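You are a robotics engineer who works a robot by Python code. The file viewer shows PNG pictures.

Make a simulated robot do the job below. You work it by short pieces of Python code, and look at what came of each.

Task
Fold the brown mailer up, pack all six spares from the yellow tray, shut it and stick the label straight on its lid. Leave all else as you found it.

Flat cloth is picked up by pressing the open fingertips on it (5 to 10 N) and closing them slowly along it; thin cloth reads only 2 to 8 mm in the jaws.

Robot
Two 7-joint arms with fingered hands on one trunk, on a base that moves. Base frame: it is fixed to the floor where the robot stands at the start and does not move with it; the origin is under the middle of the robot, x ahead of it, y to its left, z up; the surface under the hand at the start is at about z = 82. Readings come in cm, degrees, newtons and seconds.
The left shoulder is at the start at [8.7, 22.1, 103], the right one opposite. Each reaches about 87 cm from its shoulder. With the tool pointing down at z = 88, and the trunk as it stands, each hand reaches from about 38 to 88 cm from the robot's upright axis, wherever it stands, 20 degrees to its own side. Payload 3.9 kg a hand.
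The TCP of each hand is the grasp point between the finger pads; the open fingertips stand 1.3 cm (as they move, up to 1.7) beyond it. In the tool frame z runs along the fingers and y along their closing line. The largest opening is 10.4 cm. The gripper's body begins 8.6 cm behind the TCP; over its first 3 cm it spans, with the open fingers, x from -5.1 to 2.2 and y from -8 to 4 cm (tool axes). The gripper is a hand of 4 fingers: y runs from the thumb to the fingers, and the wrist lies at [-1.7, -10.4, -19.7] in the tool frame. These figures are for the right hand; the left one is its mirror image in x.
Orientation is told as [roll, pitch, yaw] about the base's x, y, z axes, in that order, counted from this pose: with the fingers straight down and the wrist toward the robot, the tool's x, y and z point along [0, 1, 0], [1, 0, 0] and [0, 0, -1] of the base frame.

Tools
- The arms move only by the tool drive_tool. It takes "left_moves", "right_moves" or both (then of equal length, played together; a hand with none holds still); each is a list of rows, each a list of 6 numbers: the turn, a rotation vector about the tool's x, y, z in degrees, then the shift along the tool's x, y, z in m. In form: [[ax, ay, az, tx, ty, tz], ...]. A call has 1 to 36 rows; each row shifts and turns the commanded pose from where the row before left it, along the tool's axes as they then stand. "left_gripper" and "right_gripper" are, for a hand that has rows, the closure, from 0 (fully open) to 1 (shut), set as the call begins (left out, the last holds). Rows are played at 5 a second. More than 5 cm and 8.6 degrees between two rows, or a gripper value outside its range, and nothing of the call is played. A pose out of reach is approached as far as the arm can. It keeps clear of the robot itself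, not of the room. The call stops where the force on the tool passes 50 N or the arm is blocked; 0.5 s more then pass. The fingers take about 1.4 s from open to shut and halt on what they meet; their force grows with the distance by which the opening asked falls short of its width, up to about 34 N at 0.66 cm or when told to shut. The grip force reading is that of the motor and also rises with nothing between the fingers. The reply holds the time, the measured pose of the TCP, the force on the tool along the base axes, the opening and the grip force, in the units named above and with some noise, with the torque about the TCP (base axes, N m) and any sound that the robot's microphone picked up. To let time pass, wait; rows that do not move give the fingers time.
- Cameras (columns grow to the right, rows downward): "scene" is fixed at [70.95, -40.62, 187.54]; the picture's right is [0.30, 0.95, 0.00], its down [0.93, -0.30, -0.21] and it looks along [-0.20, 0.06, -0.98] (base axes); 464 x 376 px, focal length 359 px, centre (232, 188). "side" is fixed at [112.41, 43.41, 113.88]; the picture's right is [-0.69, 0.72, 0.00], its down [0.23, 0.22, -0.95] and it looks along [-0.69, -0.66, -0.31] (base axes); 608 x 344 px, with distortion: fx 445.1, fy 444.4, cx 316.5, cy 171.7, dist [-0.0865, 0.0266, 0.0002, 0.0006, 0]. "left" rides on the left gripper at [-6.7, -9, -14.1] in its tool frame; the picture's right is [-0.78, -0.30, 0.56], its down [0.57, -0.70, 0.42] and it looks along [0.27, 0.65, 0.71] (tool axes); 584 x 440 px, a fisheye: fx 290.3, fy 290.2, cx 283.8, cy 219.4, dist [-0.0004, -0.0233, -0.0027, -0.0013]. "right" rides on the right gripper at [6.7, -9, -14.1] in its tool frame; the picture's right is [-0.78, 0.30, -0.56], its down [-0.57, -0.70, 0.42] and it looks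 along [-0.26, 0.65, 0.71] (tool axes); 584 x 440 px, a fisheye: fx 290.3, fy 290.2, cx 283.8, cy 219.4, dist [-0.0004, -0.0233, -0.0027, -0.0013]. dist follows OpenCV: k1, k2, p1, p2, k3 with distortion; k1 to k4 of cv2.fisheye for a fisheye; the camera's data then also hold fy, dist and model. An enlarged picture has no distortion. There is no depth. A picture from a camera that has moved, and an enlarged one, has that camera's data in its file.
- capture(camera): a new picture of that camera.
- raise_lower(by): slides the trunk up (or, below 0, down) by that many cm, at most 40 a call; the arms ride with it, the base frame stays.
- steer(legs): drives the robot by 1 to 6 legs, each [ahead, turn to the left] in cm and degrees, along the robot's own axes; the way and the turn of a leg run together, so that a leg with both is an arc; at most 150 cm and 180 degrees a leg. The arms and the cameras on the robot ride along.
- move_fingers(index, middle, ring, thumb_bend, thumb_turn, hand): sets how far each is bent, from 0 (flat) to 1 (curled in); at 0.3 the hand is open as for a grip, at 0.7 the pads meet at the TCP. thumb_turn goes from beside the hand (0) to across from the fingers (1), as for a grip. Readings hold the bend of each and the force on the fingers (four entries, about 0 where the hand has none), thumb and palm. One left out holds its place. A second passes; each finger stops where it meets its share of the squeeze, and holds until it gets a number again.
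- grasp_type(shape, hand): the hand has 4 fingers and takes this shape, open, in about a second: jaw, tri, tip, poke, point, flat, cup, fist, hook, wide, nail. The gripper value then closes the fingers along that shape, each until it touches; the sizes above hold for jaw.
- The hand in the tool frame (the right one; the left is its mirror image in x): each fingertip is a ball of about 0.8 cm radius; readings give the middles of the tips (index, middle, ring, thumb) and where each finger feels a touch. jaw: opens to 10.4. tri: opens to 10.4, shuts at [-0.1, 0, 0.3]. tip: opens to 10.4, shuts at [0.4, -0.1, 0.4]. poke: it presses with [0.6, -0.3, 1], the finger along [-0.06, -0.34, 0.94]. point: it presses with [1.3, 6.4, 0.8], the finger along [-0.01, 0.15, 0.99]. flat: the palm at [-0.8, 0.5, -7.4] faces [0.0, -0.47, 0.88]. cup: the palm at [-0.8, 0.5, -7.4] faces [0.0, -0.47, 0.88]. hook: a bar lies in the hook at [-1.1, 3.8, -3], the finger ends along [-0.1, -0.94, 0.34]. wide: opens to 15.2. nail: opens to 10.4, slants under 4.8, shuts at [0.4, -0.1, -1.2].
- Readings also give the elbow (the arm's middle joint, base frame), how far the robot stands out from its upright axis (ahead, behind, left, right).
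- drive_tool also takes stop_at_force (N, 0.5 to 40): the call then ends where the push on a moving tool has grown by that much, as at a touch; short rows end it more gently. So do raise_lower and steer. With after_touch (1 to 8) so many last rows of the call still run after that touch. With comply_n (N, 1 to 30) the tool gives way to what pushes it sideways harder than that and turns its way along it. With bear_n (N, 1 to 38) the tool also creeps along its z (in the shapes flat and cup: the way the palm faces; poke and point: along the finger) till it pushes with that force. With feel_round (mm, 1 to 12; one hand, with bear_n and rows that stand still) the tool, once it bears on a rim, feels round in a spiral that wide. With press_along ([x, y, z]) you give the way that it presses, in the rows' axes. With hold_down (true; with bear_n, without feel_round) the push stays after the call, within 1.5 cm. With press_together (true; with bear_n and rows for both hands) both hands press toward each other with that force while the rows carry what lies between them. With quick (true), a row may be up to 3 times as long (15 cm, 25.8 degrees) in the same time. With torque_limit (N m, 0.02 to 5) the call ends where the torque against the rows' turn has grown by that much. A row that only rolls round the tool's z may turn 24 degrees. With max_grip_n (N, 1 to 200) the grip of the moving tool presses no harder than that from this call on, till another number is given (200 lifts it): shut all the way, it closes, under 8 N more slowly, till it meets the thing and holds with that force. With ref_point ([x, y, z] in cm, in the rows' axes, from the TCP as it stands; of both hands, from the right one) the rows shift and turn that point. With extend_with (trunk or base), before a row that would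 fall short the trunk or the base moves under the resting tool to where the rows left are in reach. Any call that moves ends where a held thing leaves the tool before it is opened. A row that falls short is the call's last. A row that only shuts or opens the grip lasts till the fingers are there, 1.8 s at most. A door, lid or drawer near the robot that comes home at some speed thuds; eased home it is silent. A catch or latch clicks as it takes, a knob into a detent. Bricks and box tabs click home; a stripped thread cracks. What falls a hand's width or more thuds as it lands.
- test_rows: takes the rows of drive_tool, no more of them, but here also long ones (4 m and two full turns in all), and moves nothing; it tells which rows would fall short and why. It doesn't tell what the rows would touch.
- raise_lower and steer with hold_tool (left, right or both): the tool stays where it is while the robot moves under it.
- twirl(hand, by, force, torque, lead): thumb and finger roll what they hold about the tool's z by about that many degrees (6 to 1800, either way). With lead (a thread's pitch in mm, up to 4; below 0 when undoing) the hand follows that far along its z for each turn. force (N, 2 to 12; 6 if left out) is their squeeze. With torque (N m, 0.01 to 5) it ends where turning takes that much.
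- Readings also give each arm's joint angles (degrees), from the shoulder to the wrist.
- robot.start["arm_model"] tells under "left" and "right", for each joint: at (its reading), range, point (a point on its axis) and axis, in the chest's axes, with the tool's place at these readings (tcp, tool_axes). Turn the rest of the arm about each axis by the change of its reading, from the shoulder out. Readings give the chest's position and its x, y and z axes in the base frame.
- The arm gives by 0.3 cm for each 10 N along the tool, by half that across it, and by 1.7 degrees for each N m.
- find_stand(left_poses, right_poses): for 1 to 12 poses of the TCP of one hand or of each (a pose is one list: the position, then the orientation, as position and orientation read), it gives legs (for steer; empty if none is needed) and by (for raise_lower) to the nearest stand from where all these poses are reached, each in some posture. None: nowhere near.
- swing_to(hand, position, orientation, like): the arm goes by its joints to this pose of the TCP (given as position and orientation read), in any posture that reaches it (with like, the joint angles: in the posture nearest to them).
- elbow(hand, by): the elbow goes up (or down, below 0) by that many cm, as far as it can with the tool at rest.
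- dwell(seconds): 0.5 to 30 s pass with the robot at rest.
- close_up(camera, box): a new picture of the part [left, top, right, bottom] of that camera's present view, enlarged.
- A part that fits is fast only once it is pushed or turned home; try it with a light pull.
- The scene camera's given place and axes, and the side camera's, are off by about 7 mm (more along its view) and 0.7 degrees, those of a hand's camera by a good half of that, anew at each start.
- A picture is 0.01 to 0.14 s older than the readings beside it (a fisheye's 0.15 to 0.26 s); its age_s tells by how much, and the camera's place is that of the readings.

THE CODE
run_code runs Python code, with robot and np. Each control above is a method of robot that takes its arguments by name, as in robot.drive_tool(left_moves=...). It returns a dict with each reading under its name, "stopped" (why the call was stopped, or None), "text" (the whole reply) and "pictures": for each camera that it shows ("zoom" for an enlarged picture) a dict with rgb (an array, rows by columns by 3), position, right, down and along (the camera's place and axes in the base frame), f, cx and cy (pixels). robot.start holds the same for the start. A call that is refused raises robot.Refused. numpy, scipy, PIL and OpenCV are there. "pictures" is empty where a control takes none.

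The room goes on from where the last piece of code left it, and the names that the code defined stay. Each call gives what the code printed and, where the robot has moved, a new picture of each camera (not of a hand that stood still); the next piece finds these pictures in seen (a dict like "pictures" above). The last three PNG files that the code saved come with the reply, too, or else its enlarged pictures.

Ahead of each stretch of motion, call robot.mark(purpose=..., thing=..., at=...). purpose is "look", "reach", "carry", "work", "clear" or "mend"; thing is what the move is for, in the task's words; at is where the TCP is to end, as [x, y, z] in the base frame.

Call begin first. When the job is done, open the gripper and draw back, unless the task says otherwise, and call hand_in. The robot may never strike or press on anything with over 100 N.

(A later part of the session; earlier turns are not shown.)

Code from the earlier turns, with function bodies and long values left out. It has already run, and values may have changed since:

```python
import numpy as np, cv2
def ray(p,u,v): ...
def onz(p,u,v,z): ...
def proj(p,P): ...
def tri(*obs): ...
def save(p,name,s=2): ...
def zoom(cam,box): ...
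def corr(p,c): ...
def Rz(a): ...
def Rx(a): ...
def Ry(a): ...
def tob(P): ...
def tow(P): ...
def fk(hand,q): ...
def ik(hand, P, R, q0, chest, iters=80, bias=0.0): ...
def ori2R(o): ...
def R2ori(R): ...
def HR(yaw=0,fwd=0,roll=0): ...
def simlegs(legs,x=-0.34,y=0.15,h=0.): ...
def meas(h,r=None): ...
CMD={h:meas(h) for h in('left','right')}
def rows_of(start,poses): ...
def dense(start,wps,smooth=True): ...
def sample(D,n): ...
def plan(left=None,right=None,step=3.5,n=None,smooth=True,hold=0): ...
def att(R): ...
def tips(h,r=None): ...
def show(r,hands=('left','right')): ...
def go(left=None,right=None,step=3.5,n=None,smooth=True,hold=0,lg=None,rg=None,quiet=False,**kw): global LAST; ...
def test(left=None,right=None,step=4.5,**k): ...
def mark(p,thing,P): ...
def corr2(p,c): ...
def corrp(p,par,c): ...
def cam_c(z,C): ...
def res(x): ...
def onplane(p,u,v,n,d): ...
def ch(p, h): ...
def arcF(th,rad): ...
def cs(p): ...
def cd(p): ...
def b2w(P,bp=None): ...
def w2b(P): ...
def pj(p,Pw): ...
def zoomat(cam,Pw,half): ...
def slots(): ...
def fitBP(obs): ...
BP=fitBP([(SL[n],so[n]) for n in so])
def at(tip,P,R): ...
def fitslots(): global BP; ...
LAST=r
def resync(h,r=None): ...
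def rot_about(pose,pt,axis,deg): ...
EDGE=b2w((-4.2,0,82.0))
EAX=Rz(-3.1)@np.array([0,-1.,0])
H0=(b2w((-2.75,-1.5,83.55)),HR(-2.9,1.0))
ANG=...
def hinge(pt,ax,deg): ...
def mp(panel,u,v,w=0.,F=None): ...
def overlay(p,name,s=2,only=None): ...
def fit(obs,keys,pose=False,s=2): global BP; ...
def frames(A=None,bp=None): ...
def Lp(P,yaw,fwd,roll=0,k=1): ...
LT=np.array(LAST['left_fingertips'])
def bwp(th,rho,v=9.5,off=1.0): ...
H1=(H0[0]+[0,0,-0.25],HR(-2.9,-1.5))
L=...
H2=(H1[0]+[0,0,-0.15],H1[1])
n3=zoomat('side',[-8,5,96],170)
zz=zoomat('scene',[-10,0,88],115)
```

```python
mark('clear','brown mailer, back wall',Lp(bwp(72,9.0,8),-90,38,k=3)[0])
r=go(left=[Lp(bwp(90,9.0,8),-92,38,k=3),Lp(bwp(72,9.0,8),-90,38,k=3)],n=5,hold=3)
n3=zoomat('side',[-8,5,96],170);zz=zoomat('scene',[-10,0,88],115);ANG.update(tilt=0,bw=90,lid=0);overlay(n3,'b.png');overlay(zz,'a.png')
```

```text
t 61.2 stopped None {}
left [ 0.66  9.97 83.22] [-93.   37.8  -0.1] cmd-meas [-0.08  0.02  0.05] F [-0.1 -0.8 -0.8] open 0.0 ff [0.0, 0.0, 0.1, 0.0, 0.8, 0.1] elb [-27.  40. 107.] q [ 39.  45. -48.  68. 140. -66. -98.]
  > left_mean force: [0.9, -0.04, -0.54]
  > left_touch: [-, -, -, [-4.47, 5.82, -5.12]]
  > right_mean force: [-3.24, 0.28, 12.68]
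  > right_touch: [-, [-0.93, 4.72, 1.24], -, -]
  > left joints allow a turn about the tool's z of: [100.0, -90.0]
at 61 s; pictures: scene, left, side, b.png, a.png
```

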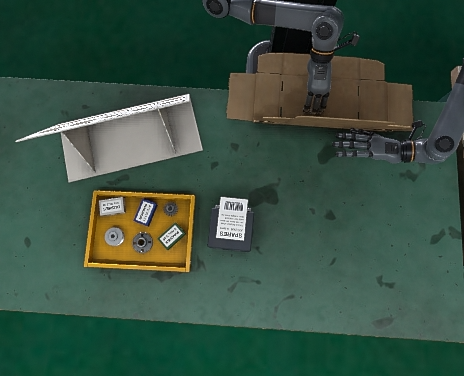

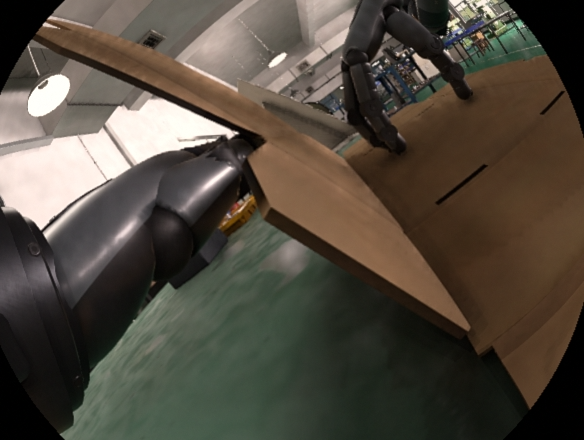

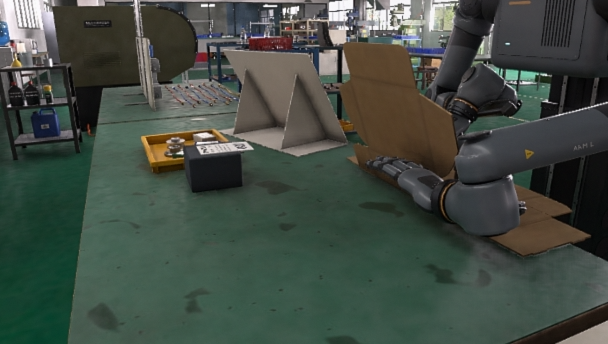

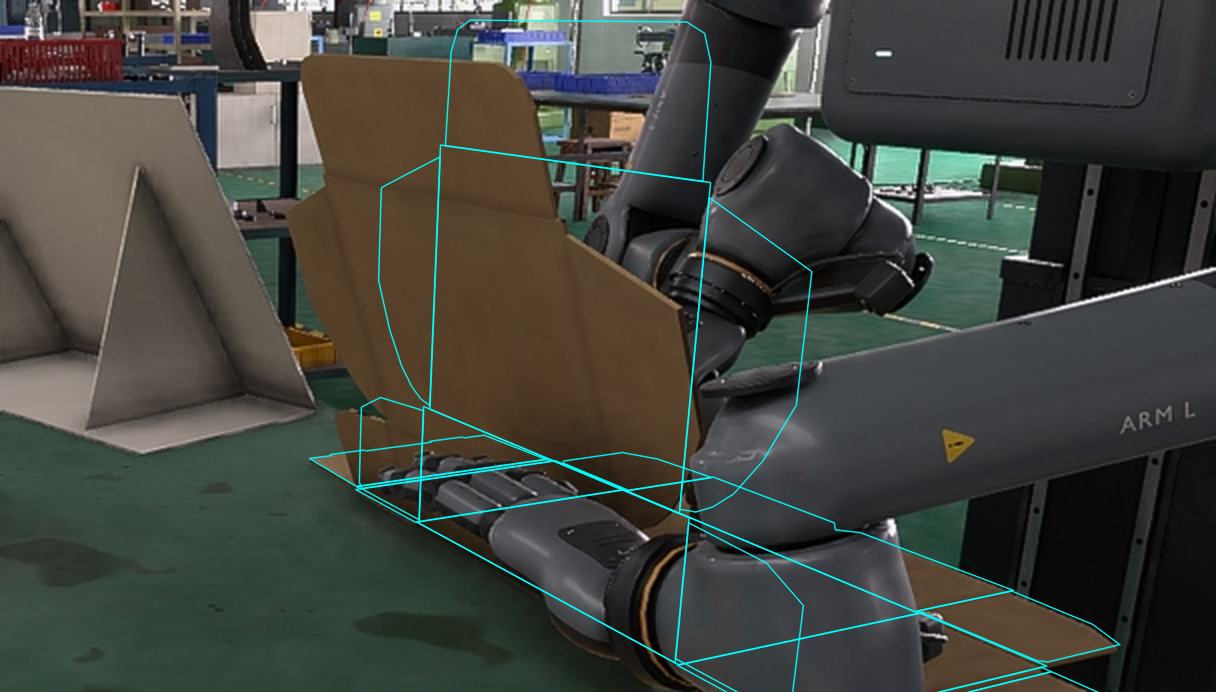

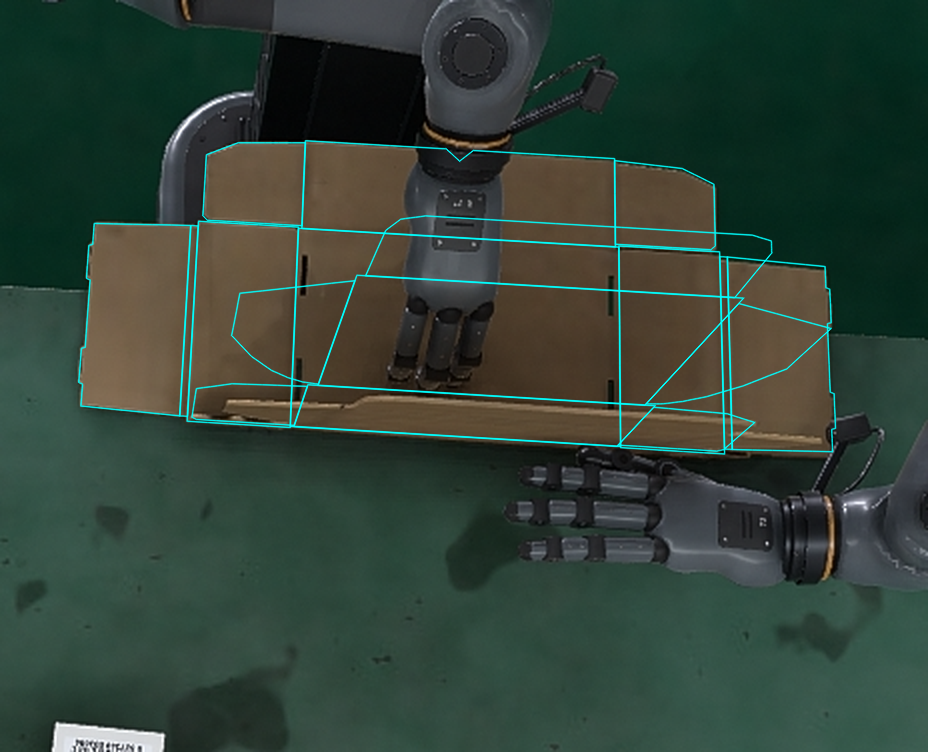

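```python
mark('clear','brown mailer, back wall',Lp(bwp(50,11.5,8),-86,30,k=3)[0])
r=go(left=[Lp(bwp(50,11.5,8),-86,30,k=3)],n=4)
resync('right')
mark('reach','brown mailer, flat hold on the base',b2w((-7.5,-2.5,80)))
r=go(right=[(CMD['right'][0]+[-0.3,0,1.6],HR(-3,0)),(b2w((-7.6,-2.5,85.5)),HR(-3,5))],n=4)
r=robot.grasp_type(shape='flat',hand='right');LAST=r
n3=zoomat('side',[-4,5,94],170);zz=zoomat('scene',[-10,0,88],115);ANG.update(tilt=0,bw=57,lid=0);overlay(n3,'b.png');overlay(zz,'a.png')
print(r['right_fingertips'])
```

```text
t 62.5 stopped None {}
left [ 4.98 11.1  83.4 ] [-89.   29.7  -0.2] cmd-meas [-0.09 -0.09  0.07] F [0.7 0.2 0.7] open 0.0 ff [0.0, 0.0, 0.0, 0.1, 0.7, 0.1] elb [-25.  39. 109.] q [ 45.  44. -50.  65. 134. -62. -91.]
  > left_touch: [-, -, -, [-4.68, 5.74, -5.22]]
  > right_touch: [-, [-1.04, 4.84, 1.3], -, -]
  > left joints allow a turn about the tool's z of: [50.0, -80.0]
t 63.9 stopped None {}
right [-24.01  -0.82  85.31] [-3.2  4.8 -0.2] cmd-meas [0.06 0.15 0.19] F [ 0.3 -0.6 -1. ] open 7.92 ff [0.1, 0.1, 0.1, 0.1, 0.0, 0.1] elb [-48. -33.  95.] q [ -2.  30. -76. 132. -37. -94.  74.]
  > right joints allow a turn about the tool's z of: [60.0, -60.0]
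[[1.6, 9.27, -2.14], [-1.04, 10.43, -1.68], [-3.8, 9.43, -2.04], [4.71, 5.23, -4.39]]
at 65 s; pictures: scene, right, left, side, b.png, a.png
```

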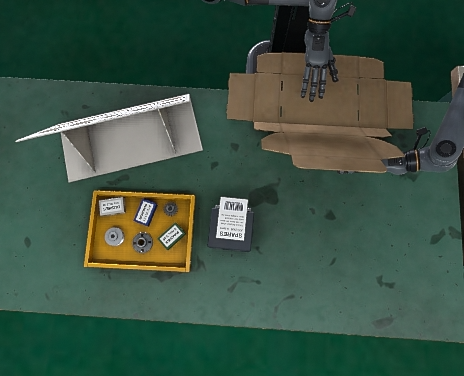

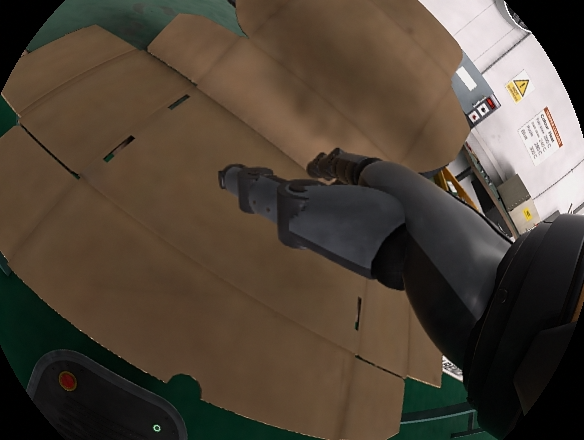

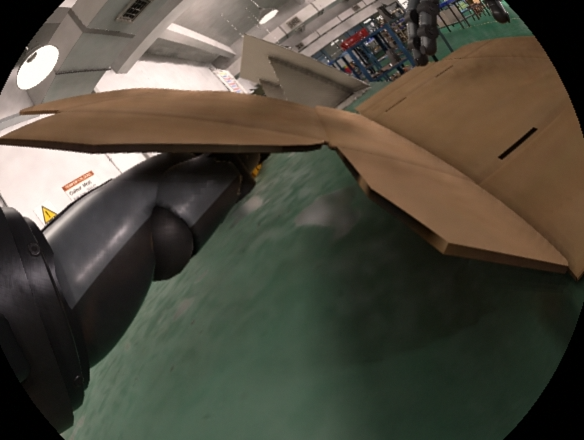

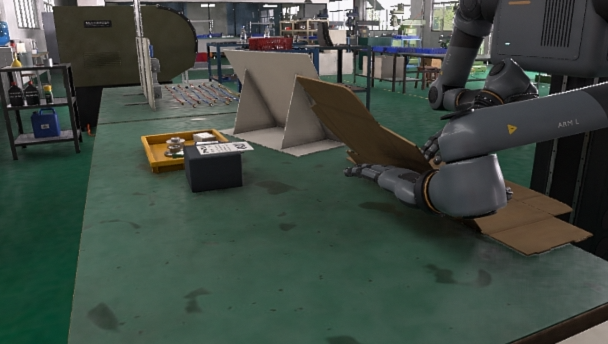

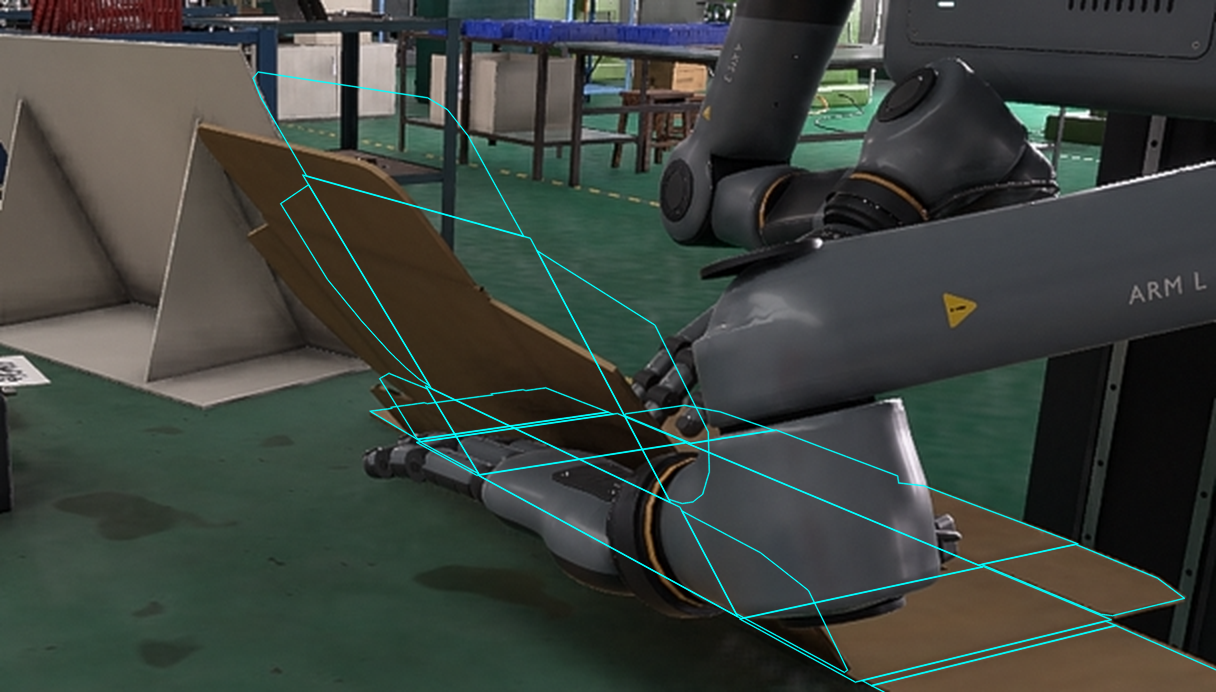

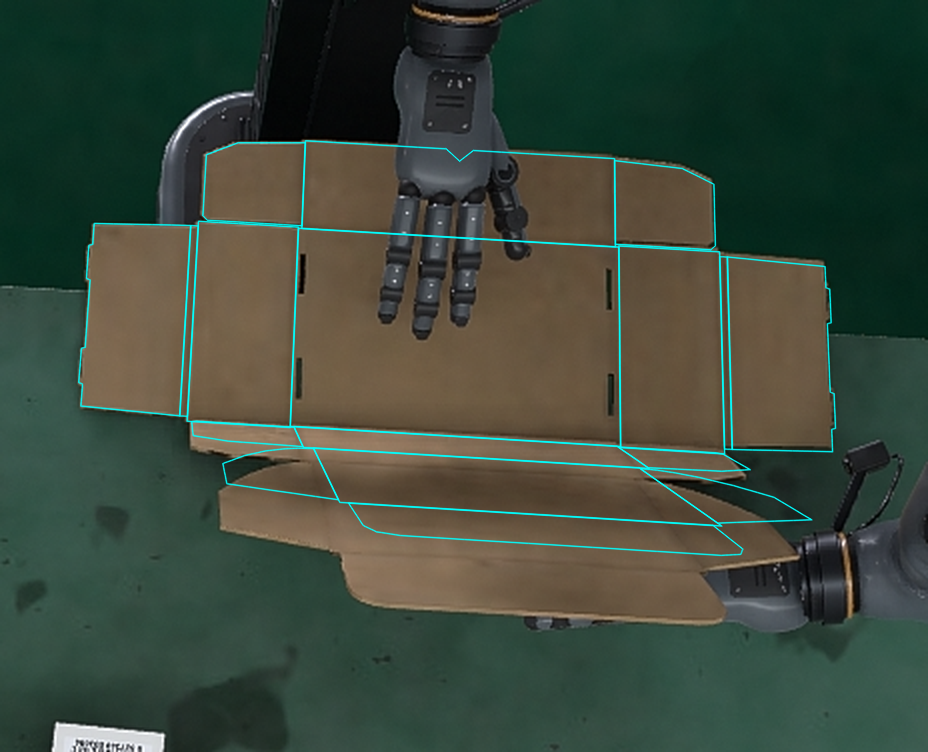

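```python
RT=np.array([[1.66,9.48,-2.43],[-1.1,10.61,-1.88],[-3.89,9.6,-2.41],[4.5,5.5,-4.6]])
def Rp(P,yaw,fwd,roll=0,k=1): return at(RT[k],b2w(P),HR(yaw+BP[2],fwd,roll))
W=[Rp((3,-14,88),25,6),Rp((3.5,-24.2,85),48,5)]
test(right=W+[Rp((3.5,-24.2,82.5),48,5)])
mark('reach','brown mailer, hold right side panel',Rp((3.5,-24.2,83),48,5)[0])
CMD['right']=meas('right')
r=go(right=W,step=3.5,quiet=True)
r=go(right=[Rp((3.5,-24.2,81.8),48,5)],n=6,stop_at_force=8); print(w2b(tips('right')))
```

```text
right hand would fall short: row 3, 4, 5, 6, 7, 8 (row 3: joint 4 at its end (1 is at the shoulder); short by 1.8 cm and 3.0 degrees; another posture of the arm reaches the last pose; with extend_with the robot looks for a place from which the rows are in reach)
right fingertips at the last pose, as now bent (base frame): [[22.8, -20.2, 82.5], [25.0, -22.1, 82.1], [25.3, -25.0, 82.5], [17.5, -19.3, 84.6]]
t 68.2 stopped None {}
right [-24.05  -9.94  81.83] [12.5  5.3  0.1] cmd-meas [  1.79 -19.57  -2.83] F [-0.8 -0.6  0.1] open 0.01 ff [0.0, 0.0, 0.1, 0.0, 0.1, 0.0] elb [-65. -33. 101.] q [-37.  32. -46. 138. -29. -54.  38.]
  > right joints allow a turn about the tool's z of: [40.0, -320.0]
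[[  1.09  -7.78  84.82]
 [  2.78 -10.03  84.18]
 [  2.87 -12.99  85.09]
 [ -3.29  -6.42  87.07]]
at 68 s; pictures: scene, right, side
```

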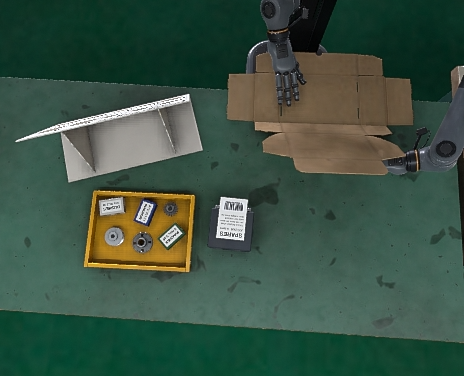

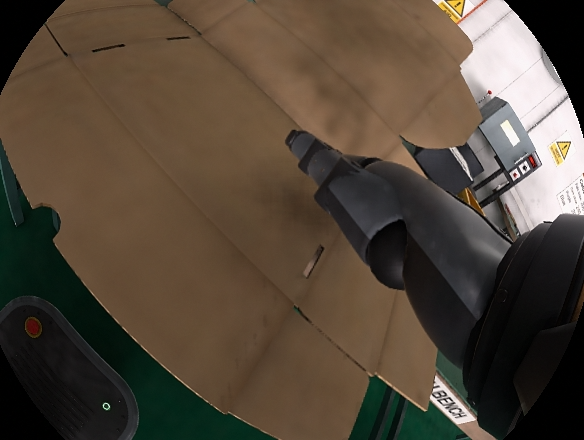

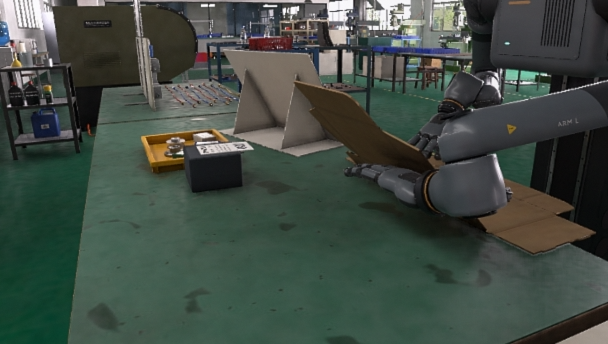

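```python
_go=go
def go(left=None,right=None,check=True,**k):
    if check:
        rw,end=plan(left,right,4.5)
        if max(len(v) for v in rw.values())<=36:
            t=robot.test_rows(**{h+'_moves':rw[h] for h in rw})['text']
            if 'short' in t: print(t); raise RuntimeError('would fall short')
    r=_go(left=left,right=right,**k)
    for h,w in(('left',left),('right',right)):
        if w is not None and np.linalg.norm(meas(h)[0]-CMD[h][0])>1.5:
            print(r['text']); CMD[h]=meas(h); raise RuntimeError('did not arrive')
    return r
CMD['right']=meas('right')
BP0=BP.copy()
zz=zoomat('scene',[-12,0,86],105);ANG.update(bw=45);overlay(zz,'a.png');n3=zoomat('side',[-4,5,94],170);overlay(n3,'b.png')
print(LAST['left_finger forces'])
```

```text
[0.0, 0.1, 0.0, 0.0, 0.2, 0.0]
at 68 s; pictures: a.png, b.png
```

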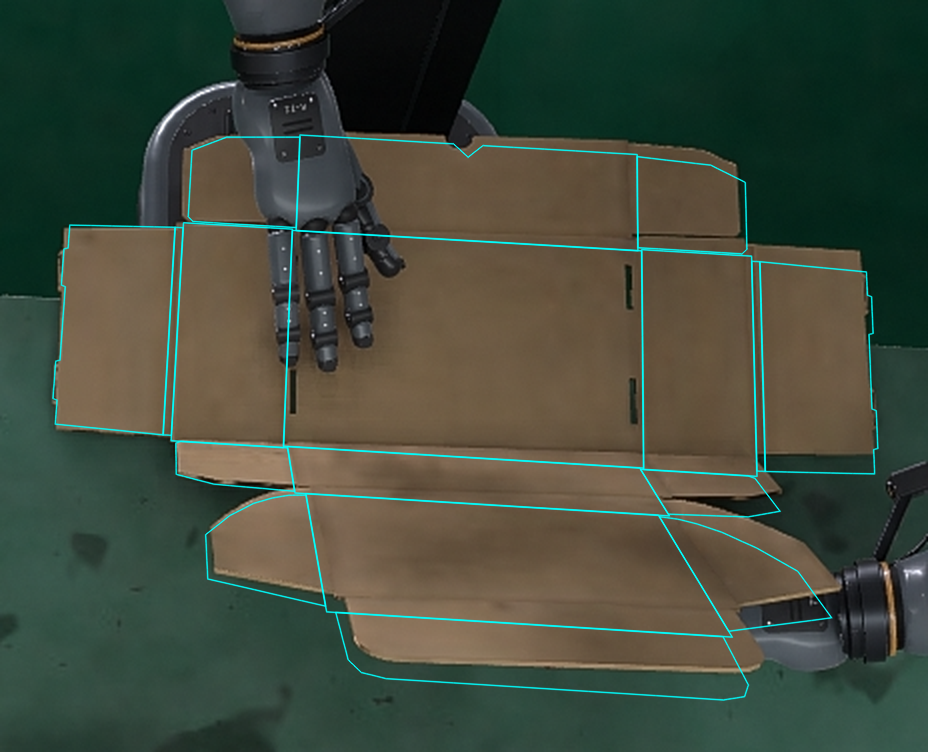

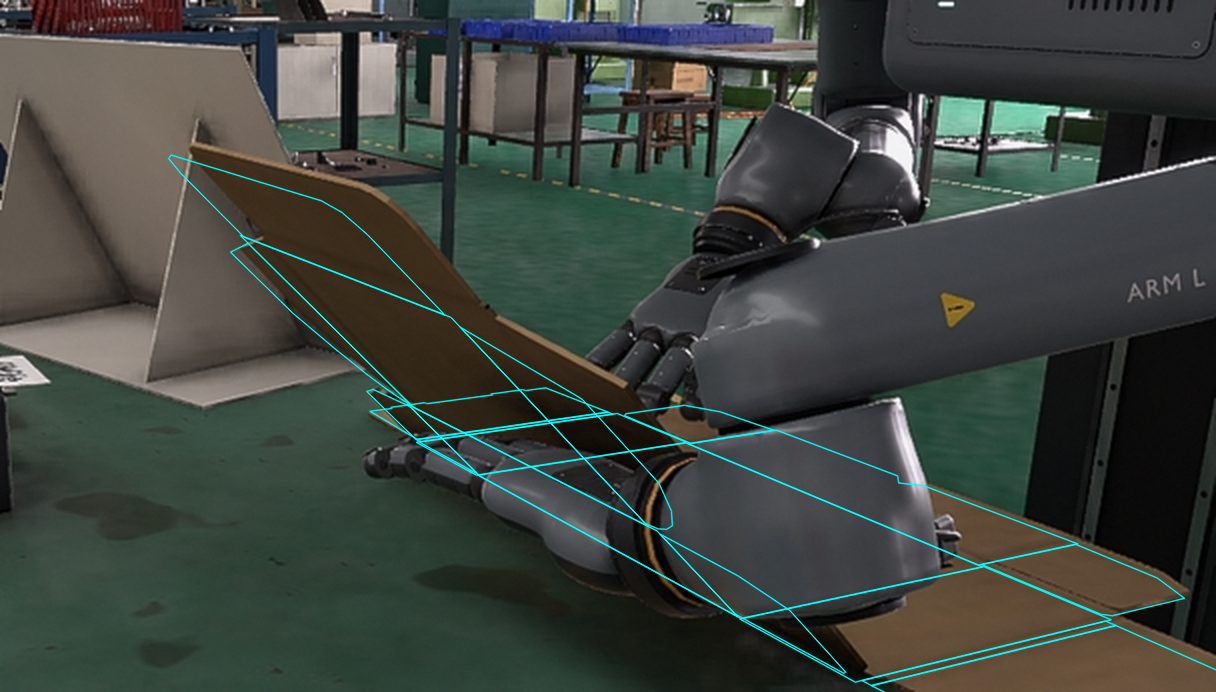

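```python
fit([(zz,293,391,'base',4.48,-12.24),(zz,633,401,'base',4.48,12.24),(zz,629,286,'base',-4.48,12.24),(zz,860,252,'iL',-7.85,29.27),(zz,54,429,'iR',7.85,-29.27),(zz,841,592,'dL',29.73,18.74),(zz,214,571,'dR',29.73,-18.74),(n3,486,306,'lid',32.95,11.84),(n3,630,385,'dL',29.73,18.74)],['bw','lid'],pose=True)
for W in([Rp((4.5,-14,85),28,13),Rp((4.5,-24.2,84.6),50,13)],[Rp((5,-14,85),35,15),Rp((5,-24.2,84.6),58,10)]):
    test(right=W+[(W[-1][0]-[0,0,2.5],W[-1][1])])
```

```text
{'bw': 47.6, 'lid': -1.7} [-16.85   1.22  -1.39] res [-0.01  0.02  0.    0.04 -0.06  0.08 -0.12 -0.02  0.09 -0.08  0.08 -0.18  0.19 -0.07  0.03  0.02 -0.3   0.11]
every row is in reach
right fingertips at the last pose, as now bent (base frame): [[23.8, -20.8, 82.2], [26.1, -22.6, 81.7], [26.8, -25.4, 82.6], [18.9, -20.7, 83.9]]
every row is in reach
right fingertips at the last pose, as now bent (base frame): [[24.1, -21.3, 82.3], [26.5, -22.8, 81.8], [27.7, -25.5, 82.6], [19.3, -21.9, 84.2]]
at 68 s; pictures: scene, side
```

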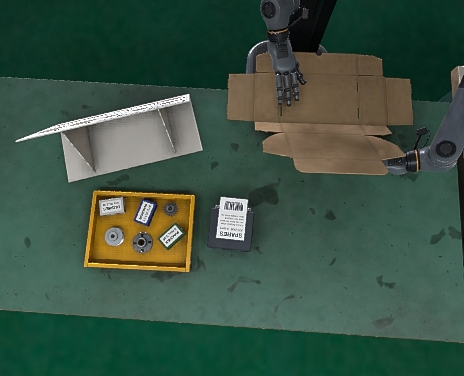

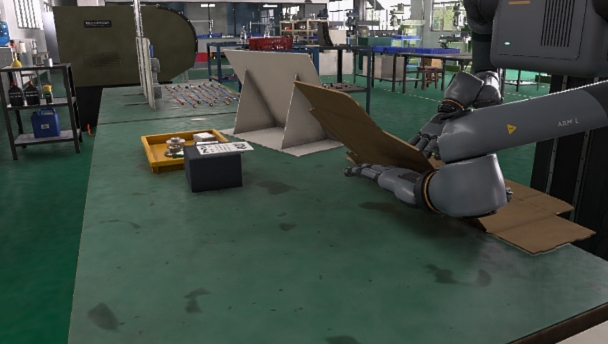

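```python
W=[Rp((4.5,-14,85),28,13),Rp((4.5,-24.2,84.4),50,12)]
mark('reach','brown mailer, hold right side panel',Rp((4.5,-24.2,83),50,12)[0])
r=go(right=W,step=3.2,quiet=True)
r=go(right=[Rp((4.5,-24.2,81.3),50,12)],n=6,stop_at_force=9); print(w2b(tips('right')))
```

```text
t 72.2 stopped stopped in row 6 (right hand): the force on the tool changed by as much as was asked; the commanded pose now lies on the row's line, as far along as the tool got {}
right [-20.29 -29.83  78.62] [48.6 13.1 -0.6] cmd-meas [0. 0. 0.] F [-0.  -1.3  1.9] open 0.01 ff [1.8, 0.1, 0.0, 0.1, 0.1, 0.1] elb [-52. -50. 120.] q [-29.  89. -33. 118.  10.  14.  33.]
  > left_touch: [-, -, -, [-5.07, 6.32, -4.85]]
  > right_touch: [[1.56, 9.24, -1.67], -, -, -]
  > right joints allow a turn about the tool's z of: [120.0, -250.0]
  > stopped in row 6 (right hand): the force on the tool changed by as much as was asked; the commanded pose now lies on the row's line, as far along as the tool got
[[  1.66 -23.42  82.92]
 [  4.54 -24.26  83.05]
 [  6.02 -26.79  83.21]
 [ -3.02 -25.05  84.47]]
at 72 s; pictures: scene, right, side
```

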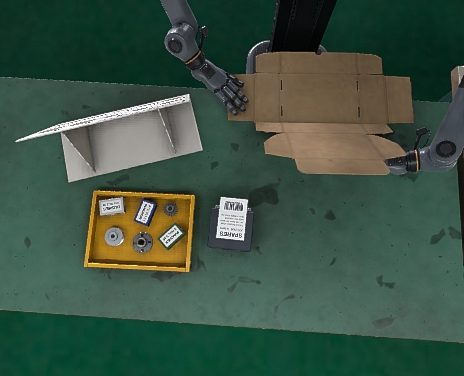

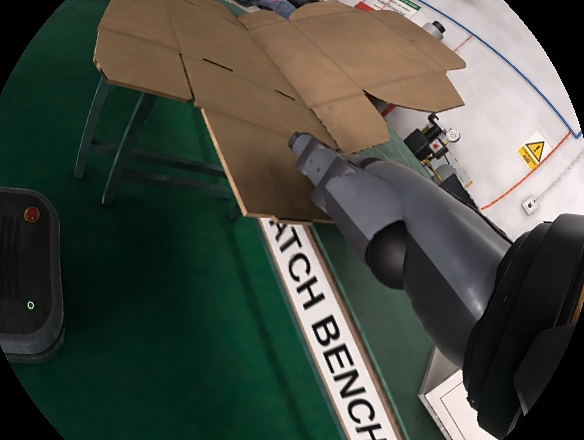

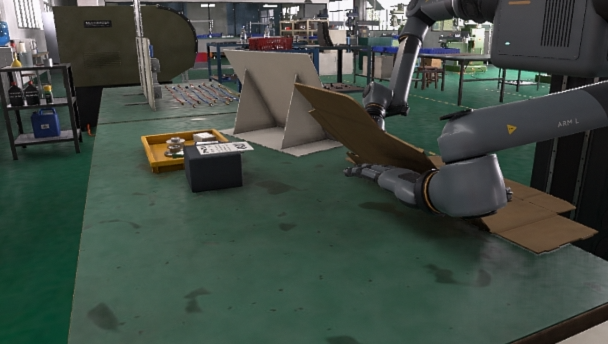

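```python
def hold(h,n=12,rows=6):
    P,R=CMD[h]
    return go(**{h:[(P,R)]},n=rows,bear_n=n,hold_down=True,press_along=[float(a) for a in R.T@[0,0,-1.]],check=False)
mark('work','brown mailer, hold right side panel',CMD['right'][0])
r=hold('right',12); print(w2b(tips('right')))
fitslots()
zz=zoomat('scene',[-12,0,86],105);overlay(zz,'a.png')
```

```text
t 73.9 stopped None {}
right [-20.26 -29.7   78.06] [48.8 13.8 -0.4] cmd-meas [0. 0. 0.] F [-0.7 -0.2  8. ] open 0.01 ff [1.1, 7.3, 0.4, 0.1, 0.0, 0.1] elb [-52. -50. 120.] q [-27.  88. -34. 116.   9.  15.  33.]
  > left_mean force: [0.32, -0.22, -0.22]
  > right_mean force: [-1.33, -0.85, 7.12]
  > right_touch: [[1.72, 9.56, -2.0], [-1.11, 10.72, -1.69], [-3.85, 9.57, -1.88], -]
  > right joints allow a turn about the tool's z of: [110.0, -250.0]
[[  1.56 -23.12  82.84]
 [  4.51 -24.    82.78]
 [  6.04 -26.64  82.93]
 [ -3.04 -24.99  83.97]]
BP [-17.09   1.39  -0.28] res 0.04
['RB', 'LF', 'LB']
at 74 s; pictures: scene, right, side, a.png
```

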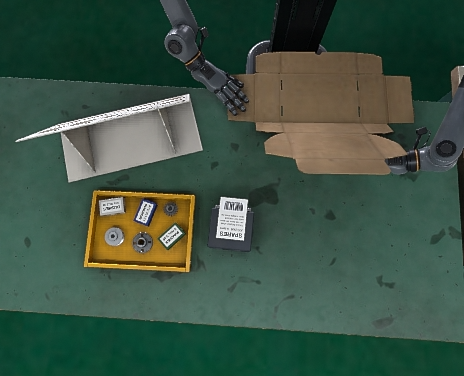

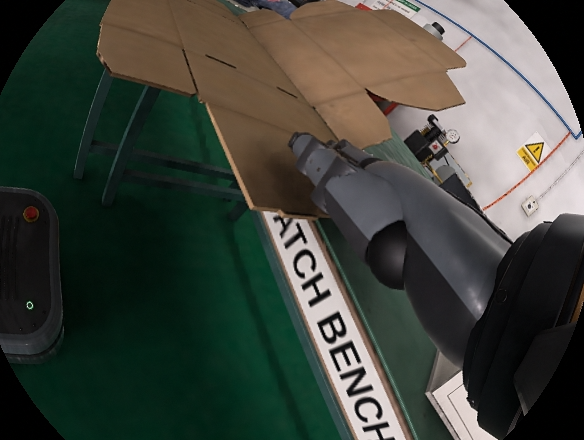

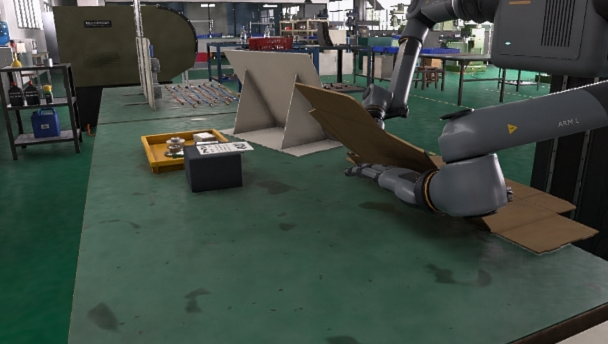

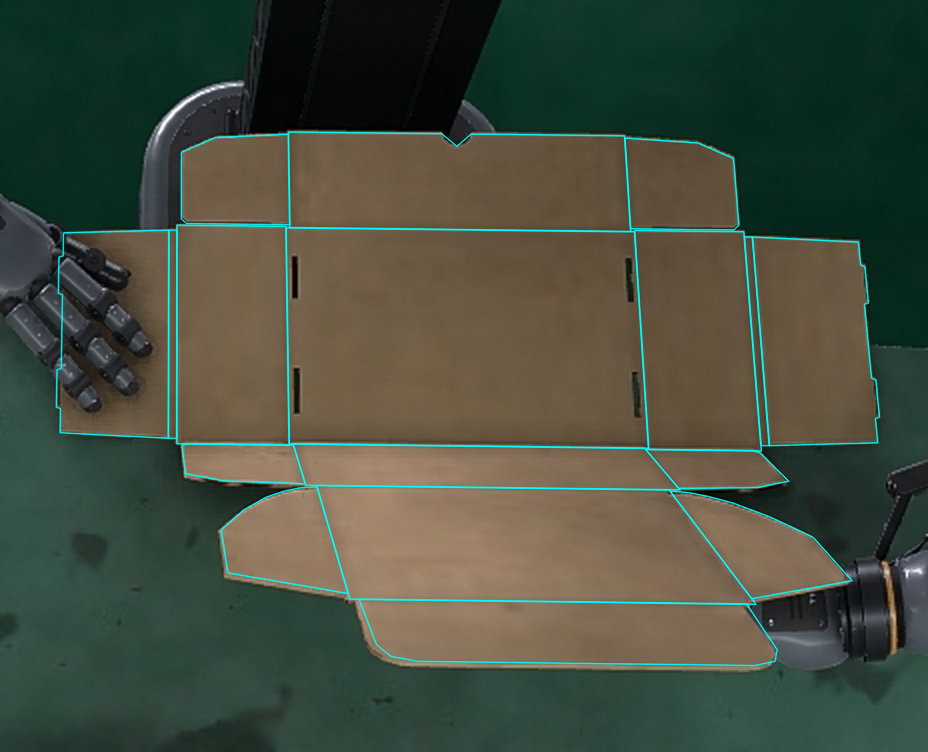

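```python
BPT=np.array([-13.3,1.3,-3.0])
Lfree=at(LT[3],(3.3,9.0,86.0),HR(-81,25))
W=[Rp((4.0,-23,85.0),50,14),Rp((0.5,-10,85.3),48,17),Rp((0,2.5,84.2),45,19)]
mark('mend','brown mailer, back onto the table',Rp((4,2.5,83),45,19)[0])
resync('right')
r=go(left=[Lfree,Lfree,Lfree],n=3,quiet=True)
r=go(right=W,step=3.3)
print(w2b(tips('right')))
r=go(right=[CMD['right']],n=8,bear_n=9,press_along=list(CMD['right'][1].T@[0,0,-1.]),check=False)
fitslots()
n3=zoomat('side',[-4,5,94],170);overlay(n3,'b.png')
```

```text
t 78.4 stopped None {}
right [-24.4   -2.14  78.77] [44.7 18.7 -0.1] cmd-meas [-0.14  0.18  0.2 ] F [-0.9  0.3  0.2] open 9.59 ff [0.0, 0.1, 0.0, 0.0, 0.0, 0.0] elb [-60. -38. 101.] q [-28.  42. -52. 130. -14. -25.  20.]
  > right joints allow a turn about the tool's z of: [30.0, -110.0]
[[-2.63  3.41 84.05]
 [ 0.08  2.35 83.93]
 [ 1.29 -0.36 83.82]
 [-7.49  2.05 85.05]]
t 80.5 stopped None {}
right [-24.49  -2.23  77.21] [44.8 19.9 -0.1] cmd-meas [0. 0. 0.] F [0.6 0.5 5.4] open 0.0 ff [2.5, 2.9, 0.2, 0.0, 0.1, 0.0] elb [-60. -37. 101.] q [-28.  40. -51. 126. -15. -21.  19.]
  > left_mean force: [0.01, -0.15, 0.21]
  > right_mean force: [-0.73, -0.35, 3.25]
  > right_touch: [[1.76, 9.51, -2.03], [-1.06, 10.51, -1.57], -, -]
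  > right joints allow a turn about the tool's z of: [30.0, -170.0]
BP [-17.31   1.4   -1.24] res 0.02
['RB', 'LF', 'LB']
at 80 s; pictures: scene, right, left, side, b.png
```

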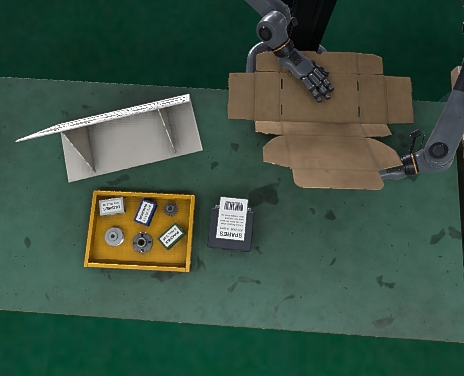

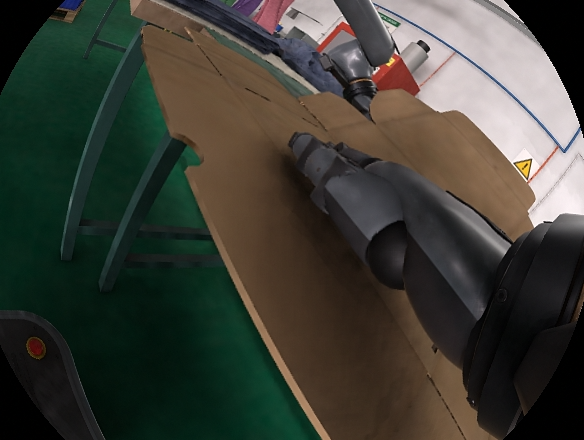

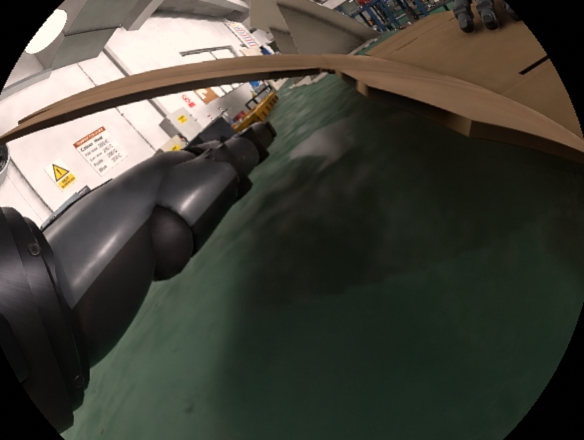

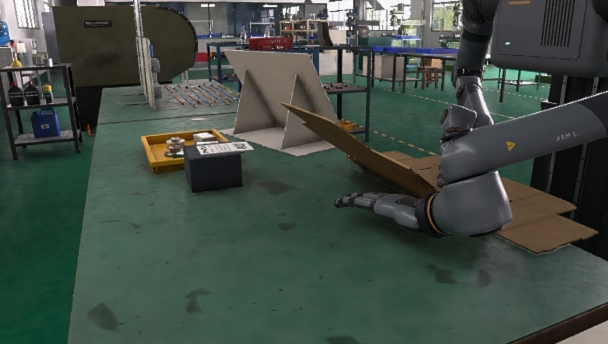

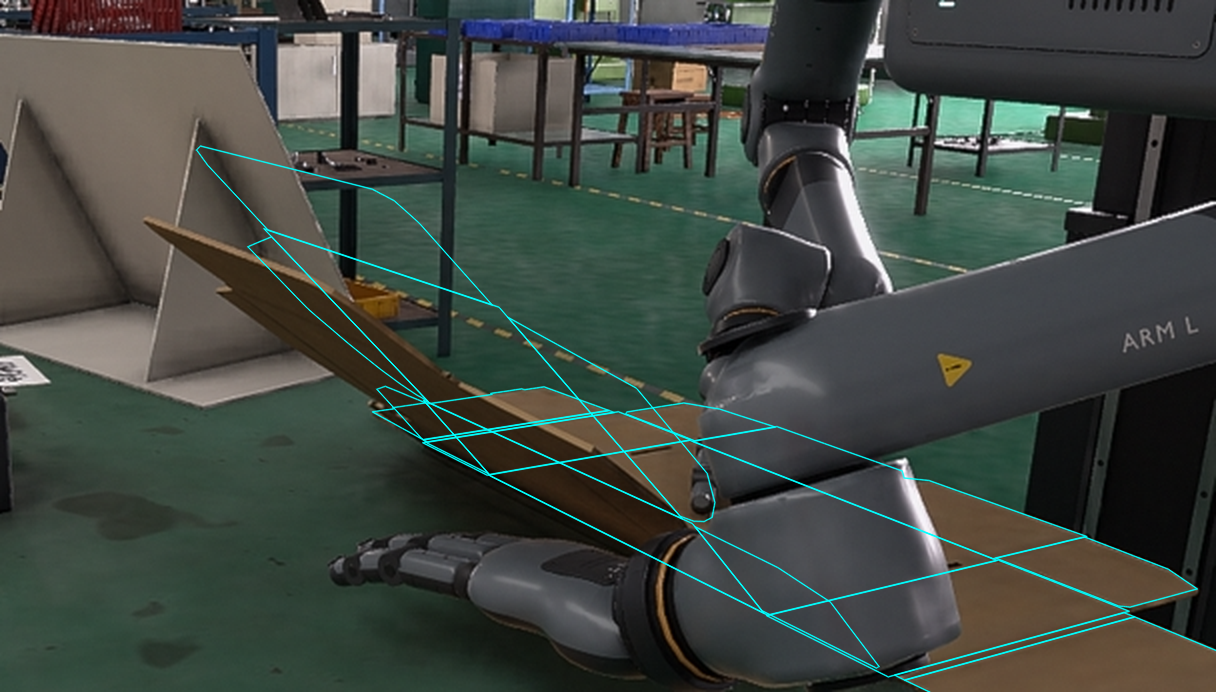

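```python
P,R=CMD['right']
r=go(right=[(P+[4.8,-0.2,0],Rz(-2)@R)],n=8,bear_n=10,hold_down=True,press_along=list(R.T@[0,0,-1.]))
BP[0]+=3.5; fitslots(); print(w2b(tips('right')),w2b(tips('left')),LAST['left_finger forces'])
ANG['bw']=36;n3=zoomat('side',[-4,5,94],170);overlay(n3,'b.png')
```

```text
t 82.6 stopped None {}
right [-19.78  -2.13  77.2 ] [43.3 21.  -0.3] cmd-meas [0. 0. 0.] F [-3.   0.1  9.3] open 0.0 ff [4.9, 4.5, 0.0, 0.1, 0.0, 0.0] elb [-57. -37.  99.] q [-21.  38. -50. 122. -10. -22.  20.]
  > right_touch: [[1.75, 9.21, -1.91], [-1.1, 10.46, -1.46], -, -]
  > right joints allow a turn about the tool's z of: [30.0, -190.0]
BP [-13.69   1.09   0.55] res 0.03
['RB', 'LF', 'LB']
[[-1.42  3.58 82.82]
 [ 1.37  2.3  82.83]
 [ 2.43 -0.46 83.01]
 [-6.29  2.29 83.62]] [[20.21  3.6  85.63]
 [23.13  2.77 85.61]
 [25.72  4.32 85.66]
 [17.    7.65 86.05]] [0.1, 0.0, 0.0, 0.0, 0.0, 0.1]
at 83 s; pictures: scene, right, side, b.png
```

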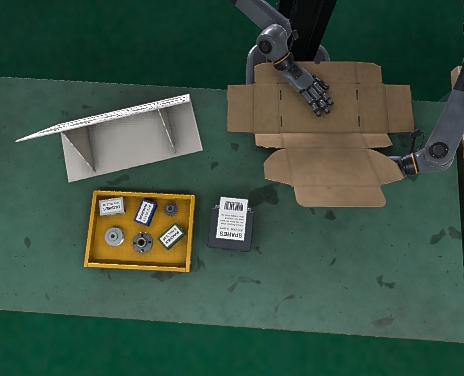

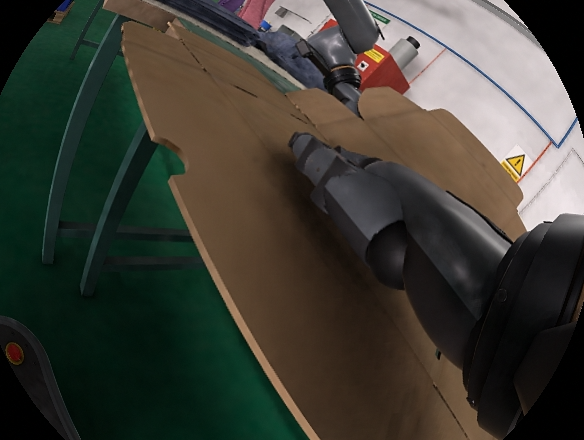

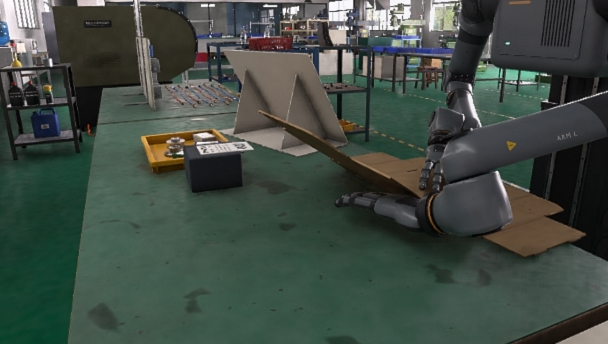

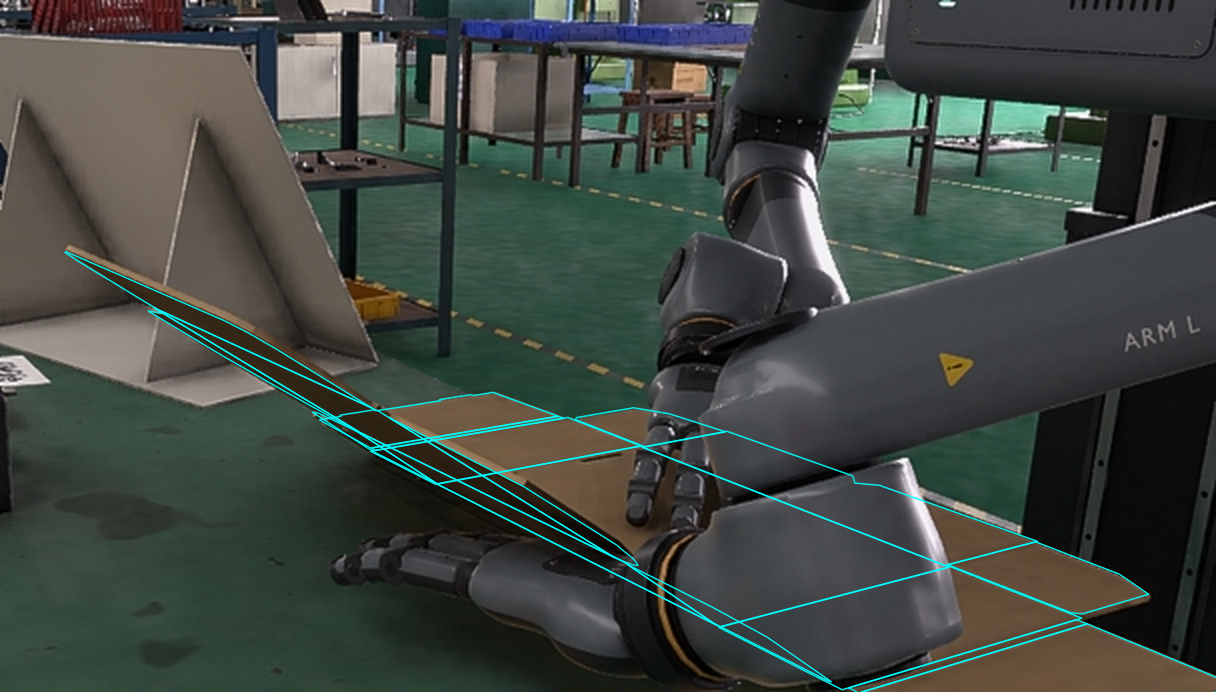

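```python
L=[Lp(bwp(45,9.5,8),-84,30,k=3),Lp(bwp(62,9.5,7.5),-87,34,k=3),Lp(bwp(80,9.5,7),-90,35,k=3),Lp(bwp(97,9.5,7),-92,34,k=3),Lp(bwp(114,9.5,7),-93,29,k=3),Lp(bwp(131,9.5,7),-93,23,k=3),Lp(bwp(147,9.5,7),-93,18,k=3)]
mark('work','brown mailer, over-fold back wall',L[-1][0])
r=go(left=L,n=14,hold=4)
print(w2b(tips('left')),LAST['right_finger forces'],LAST['right_ft_force'])
ANG['bw']=147;n3=zoomat('side',[-14,5,90],150);overlay(n3,'b.png');zz=zoomat('scene',[-16,0,86],105);overlay(zz,'a.png')
```

```text
t 86.7 stopped None {}
left [-8.27 11.61 82.46] [-91.2  18.8  -1.2] cmd-meas [-0.19  0.18 -0.48] F [ 9.1 -0.1  8.1] open 0.0 ff [0.1, 0.1, 0.0, 0.0, 11.3, 0.0] elb [-31.  47. 113.] q [ 39.  66. -62. 105. 126. -43. -76.]
  > left_mean force: [7.99, -0.72, 8.23]
  > left_touch: [-, -, -, [-4.63, 5.93, -3.91]]
  > right_mean force: [-3.69, 1.39, 11.01]
  > right_touch: [-, [-1.11, 10.42, -1.32], [-3.98, 9.53, -1.8], -]
  > left joints allow a turn about the tool's z of: [150.0, -20.0]
[[ 3.72  2.33 87.85]
 [ 6.44  1.   87.63]
 [ 9.27  2.04 87.75]
 [ 1.75  6.72 88.79]] [0.0, 5.7, 2.8, 0.0, 0.1, 0.0] [-2.5, 1.0, 8.0]
at 87 s; pictures: scene, right, left, side, b.png, a.png
```

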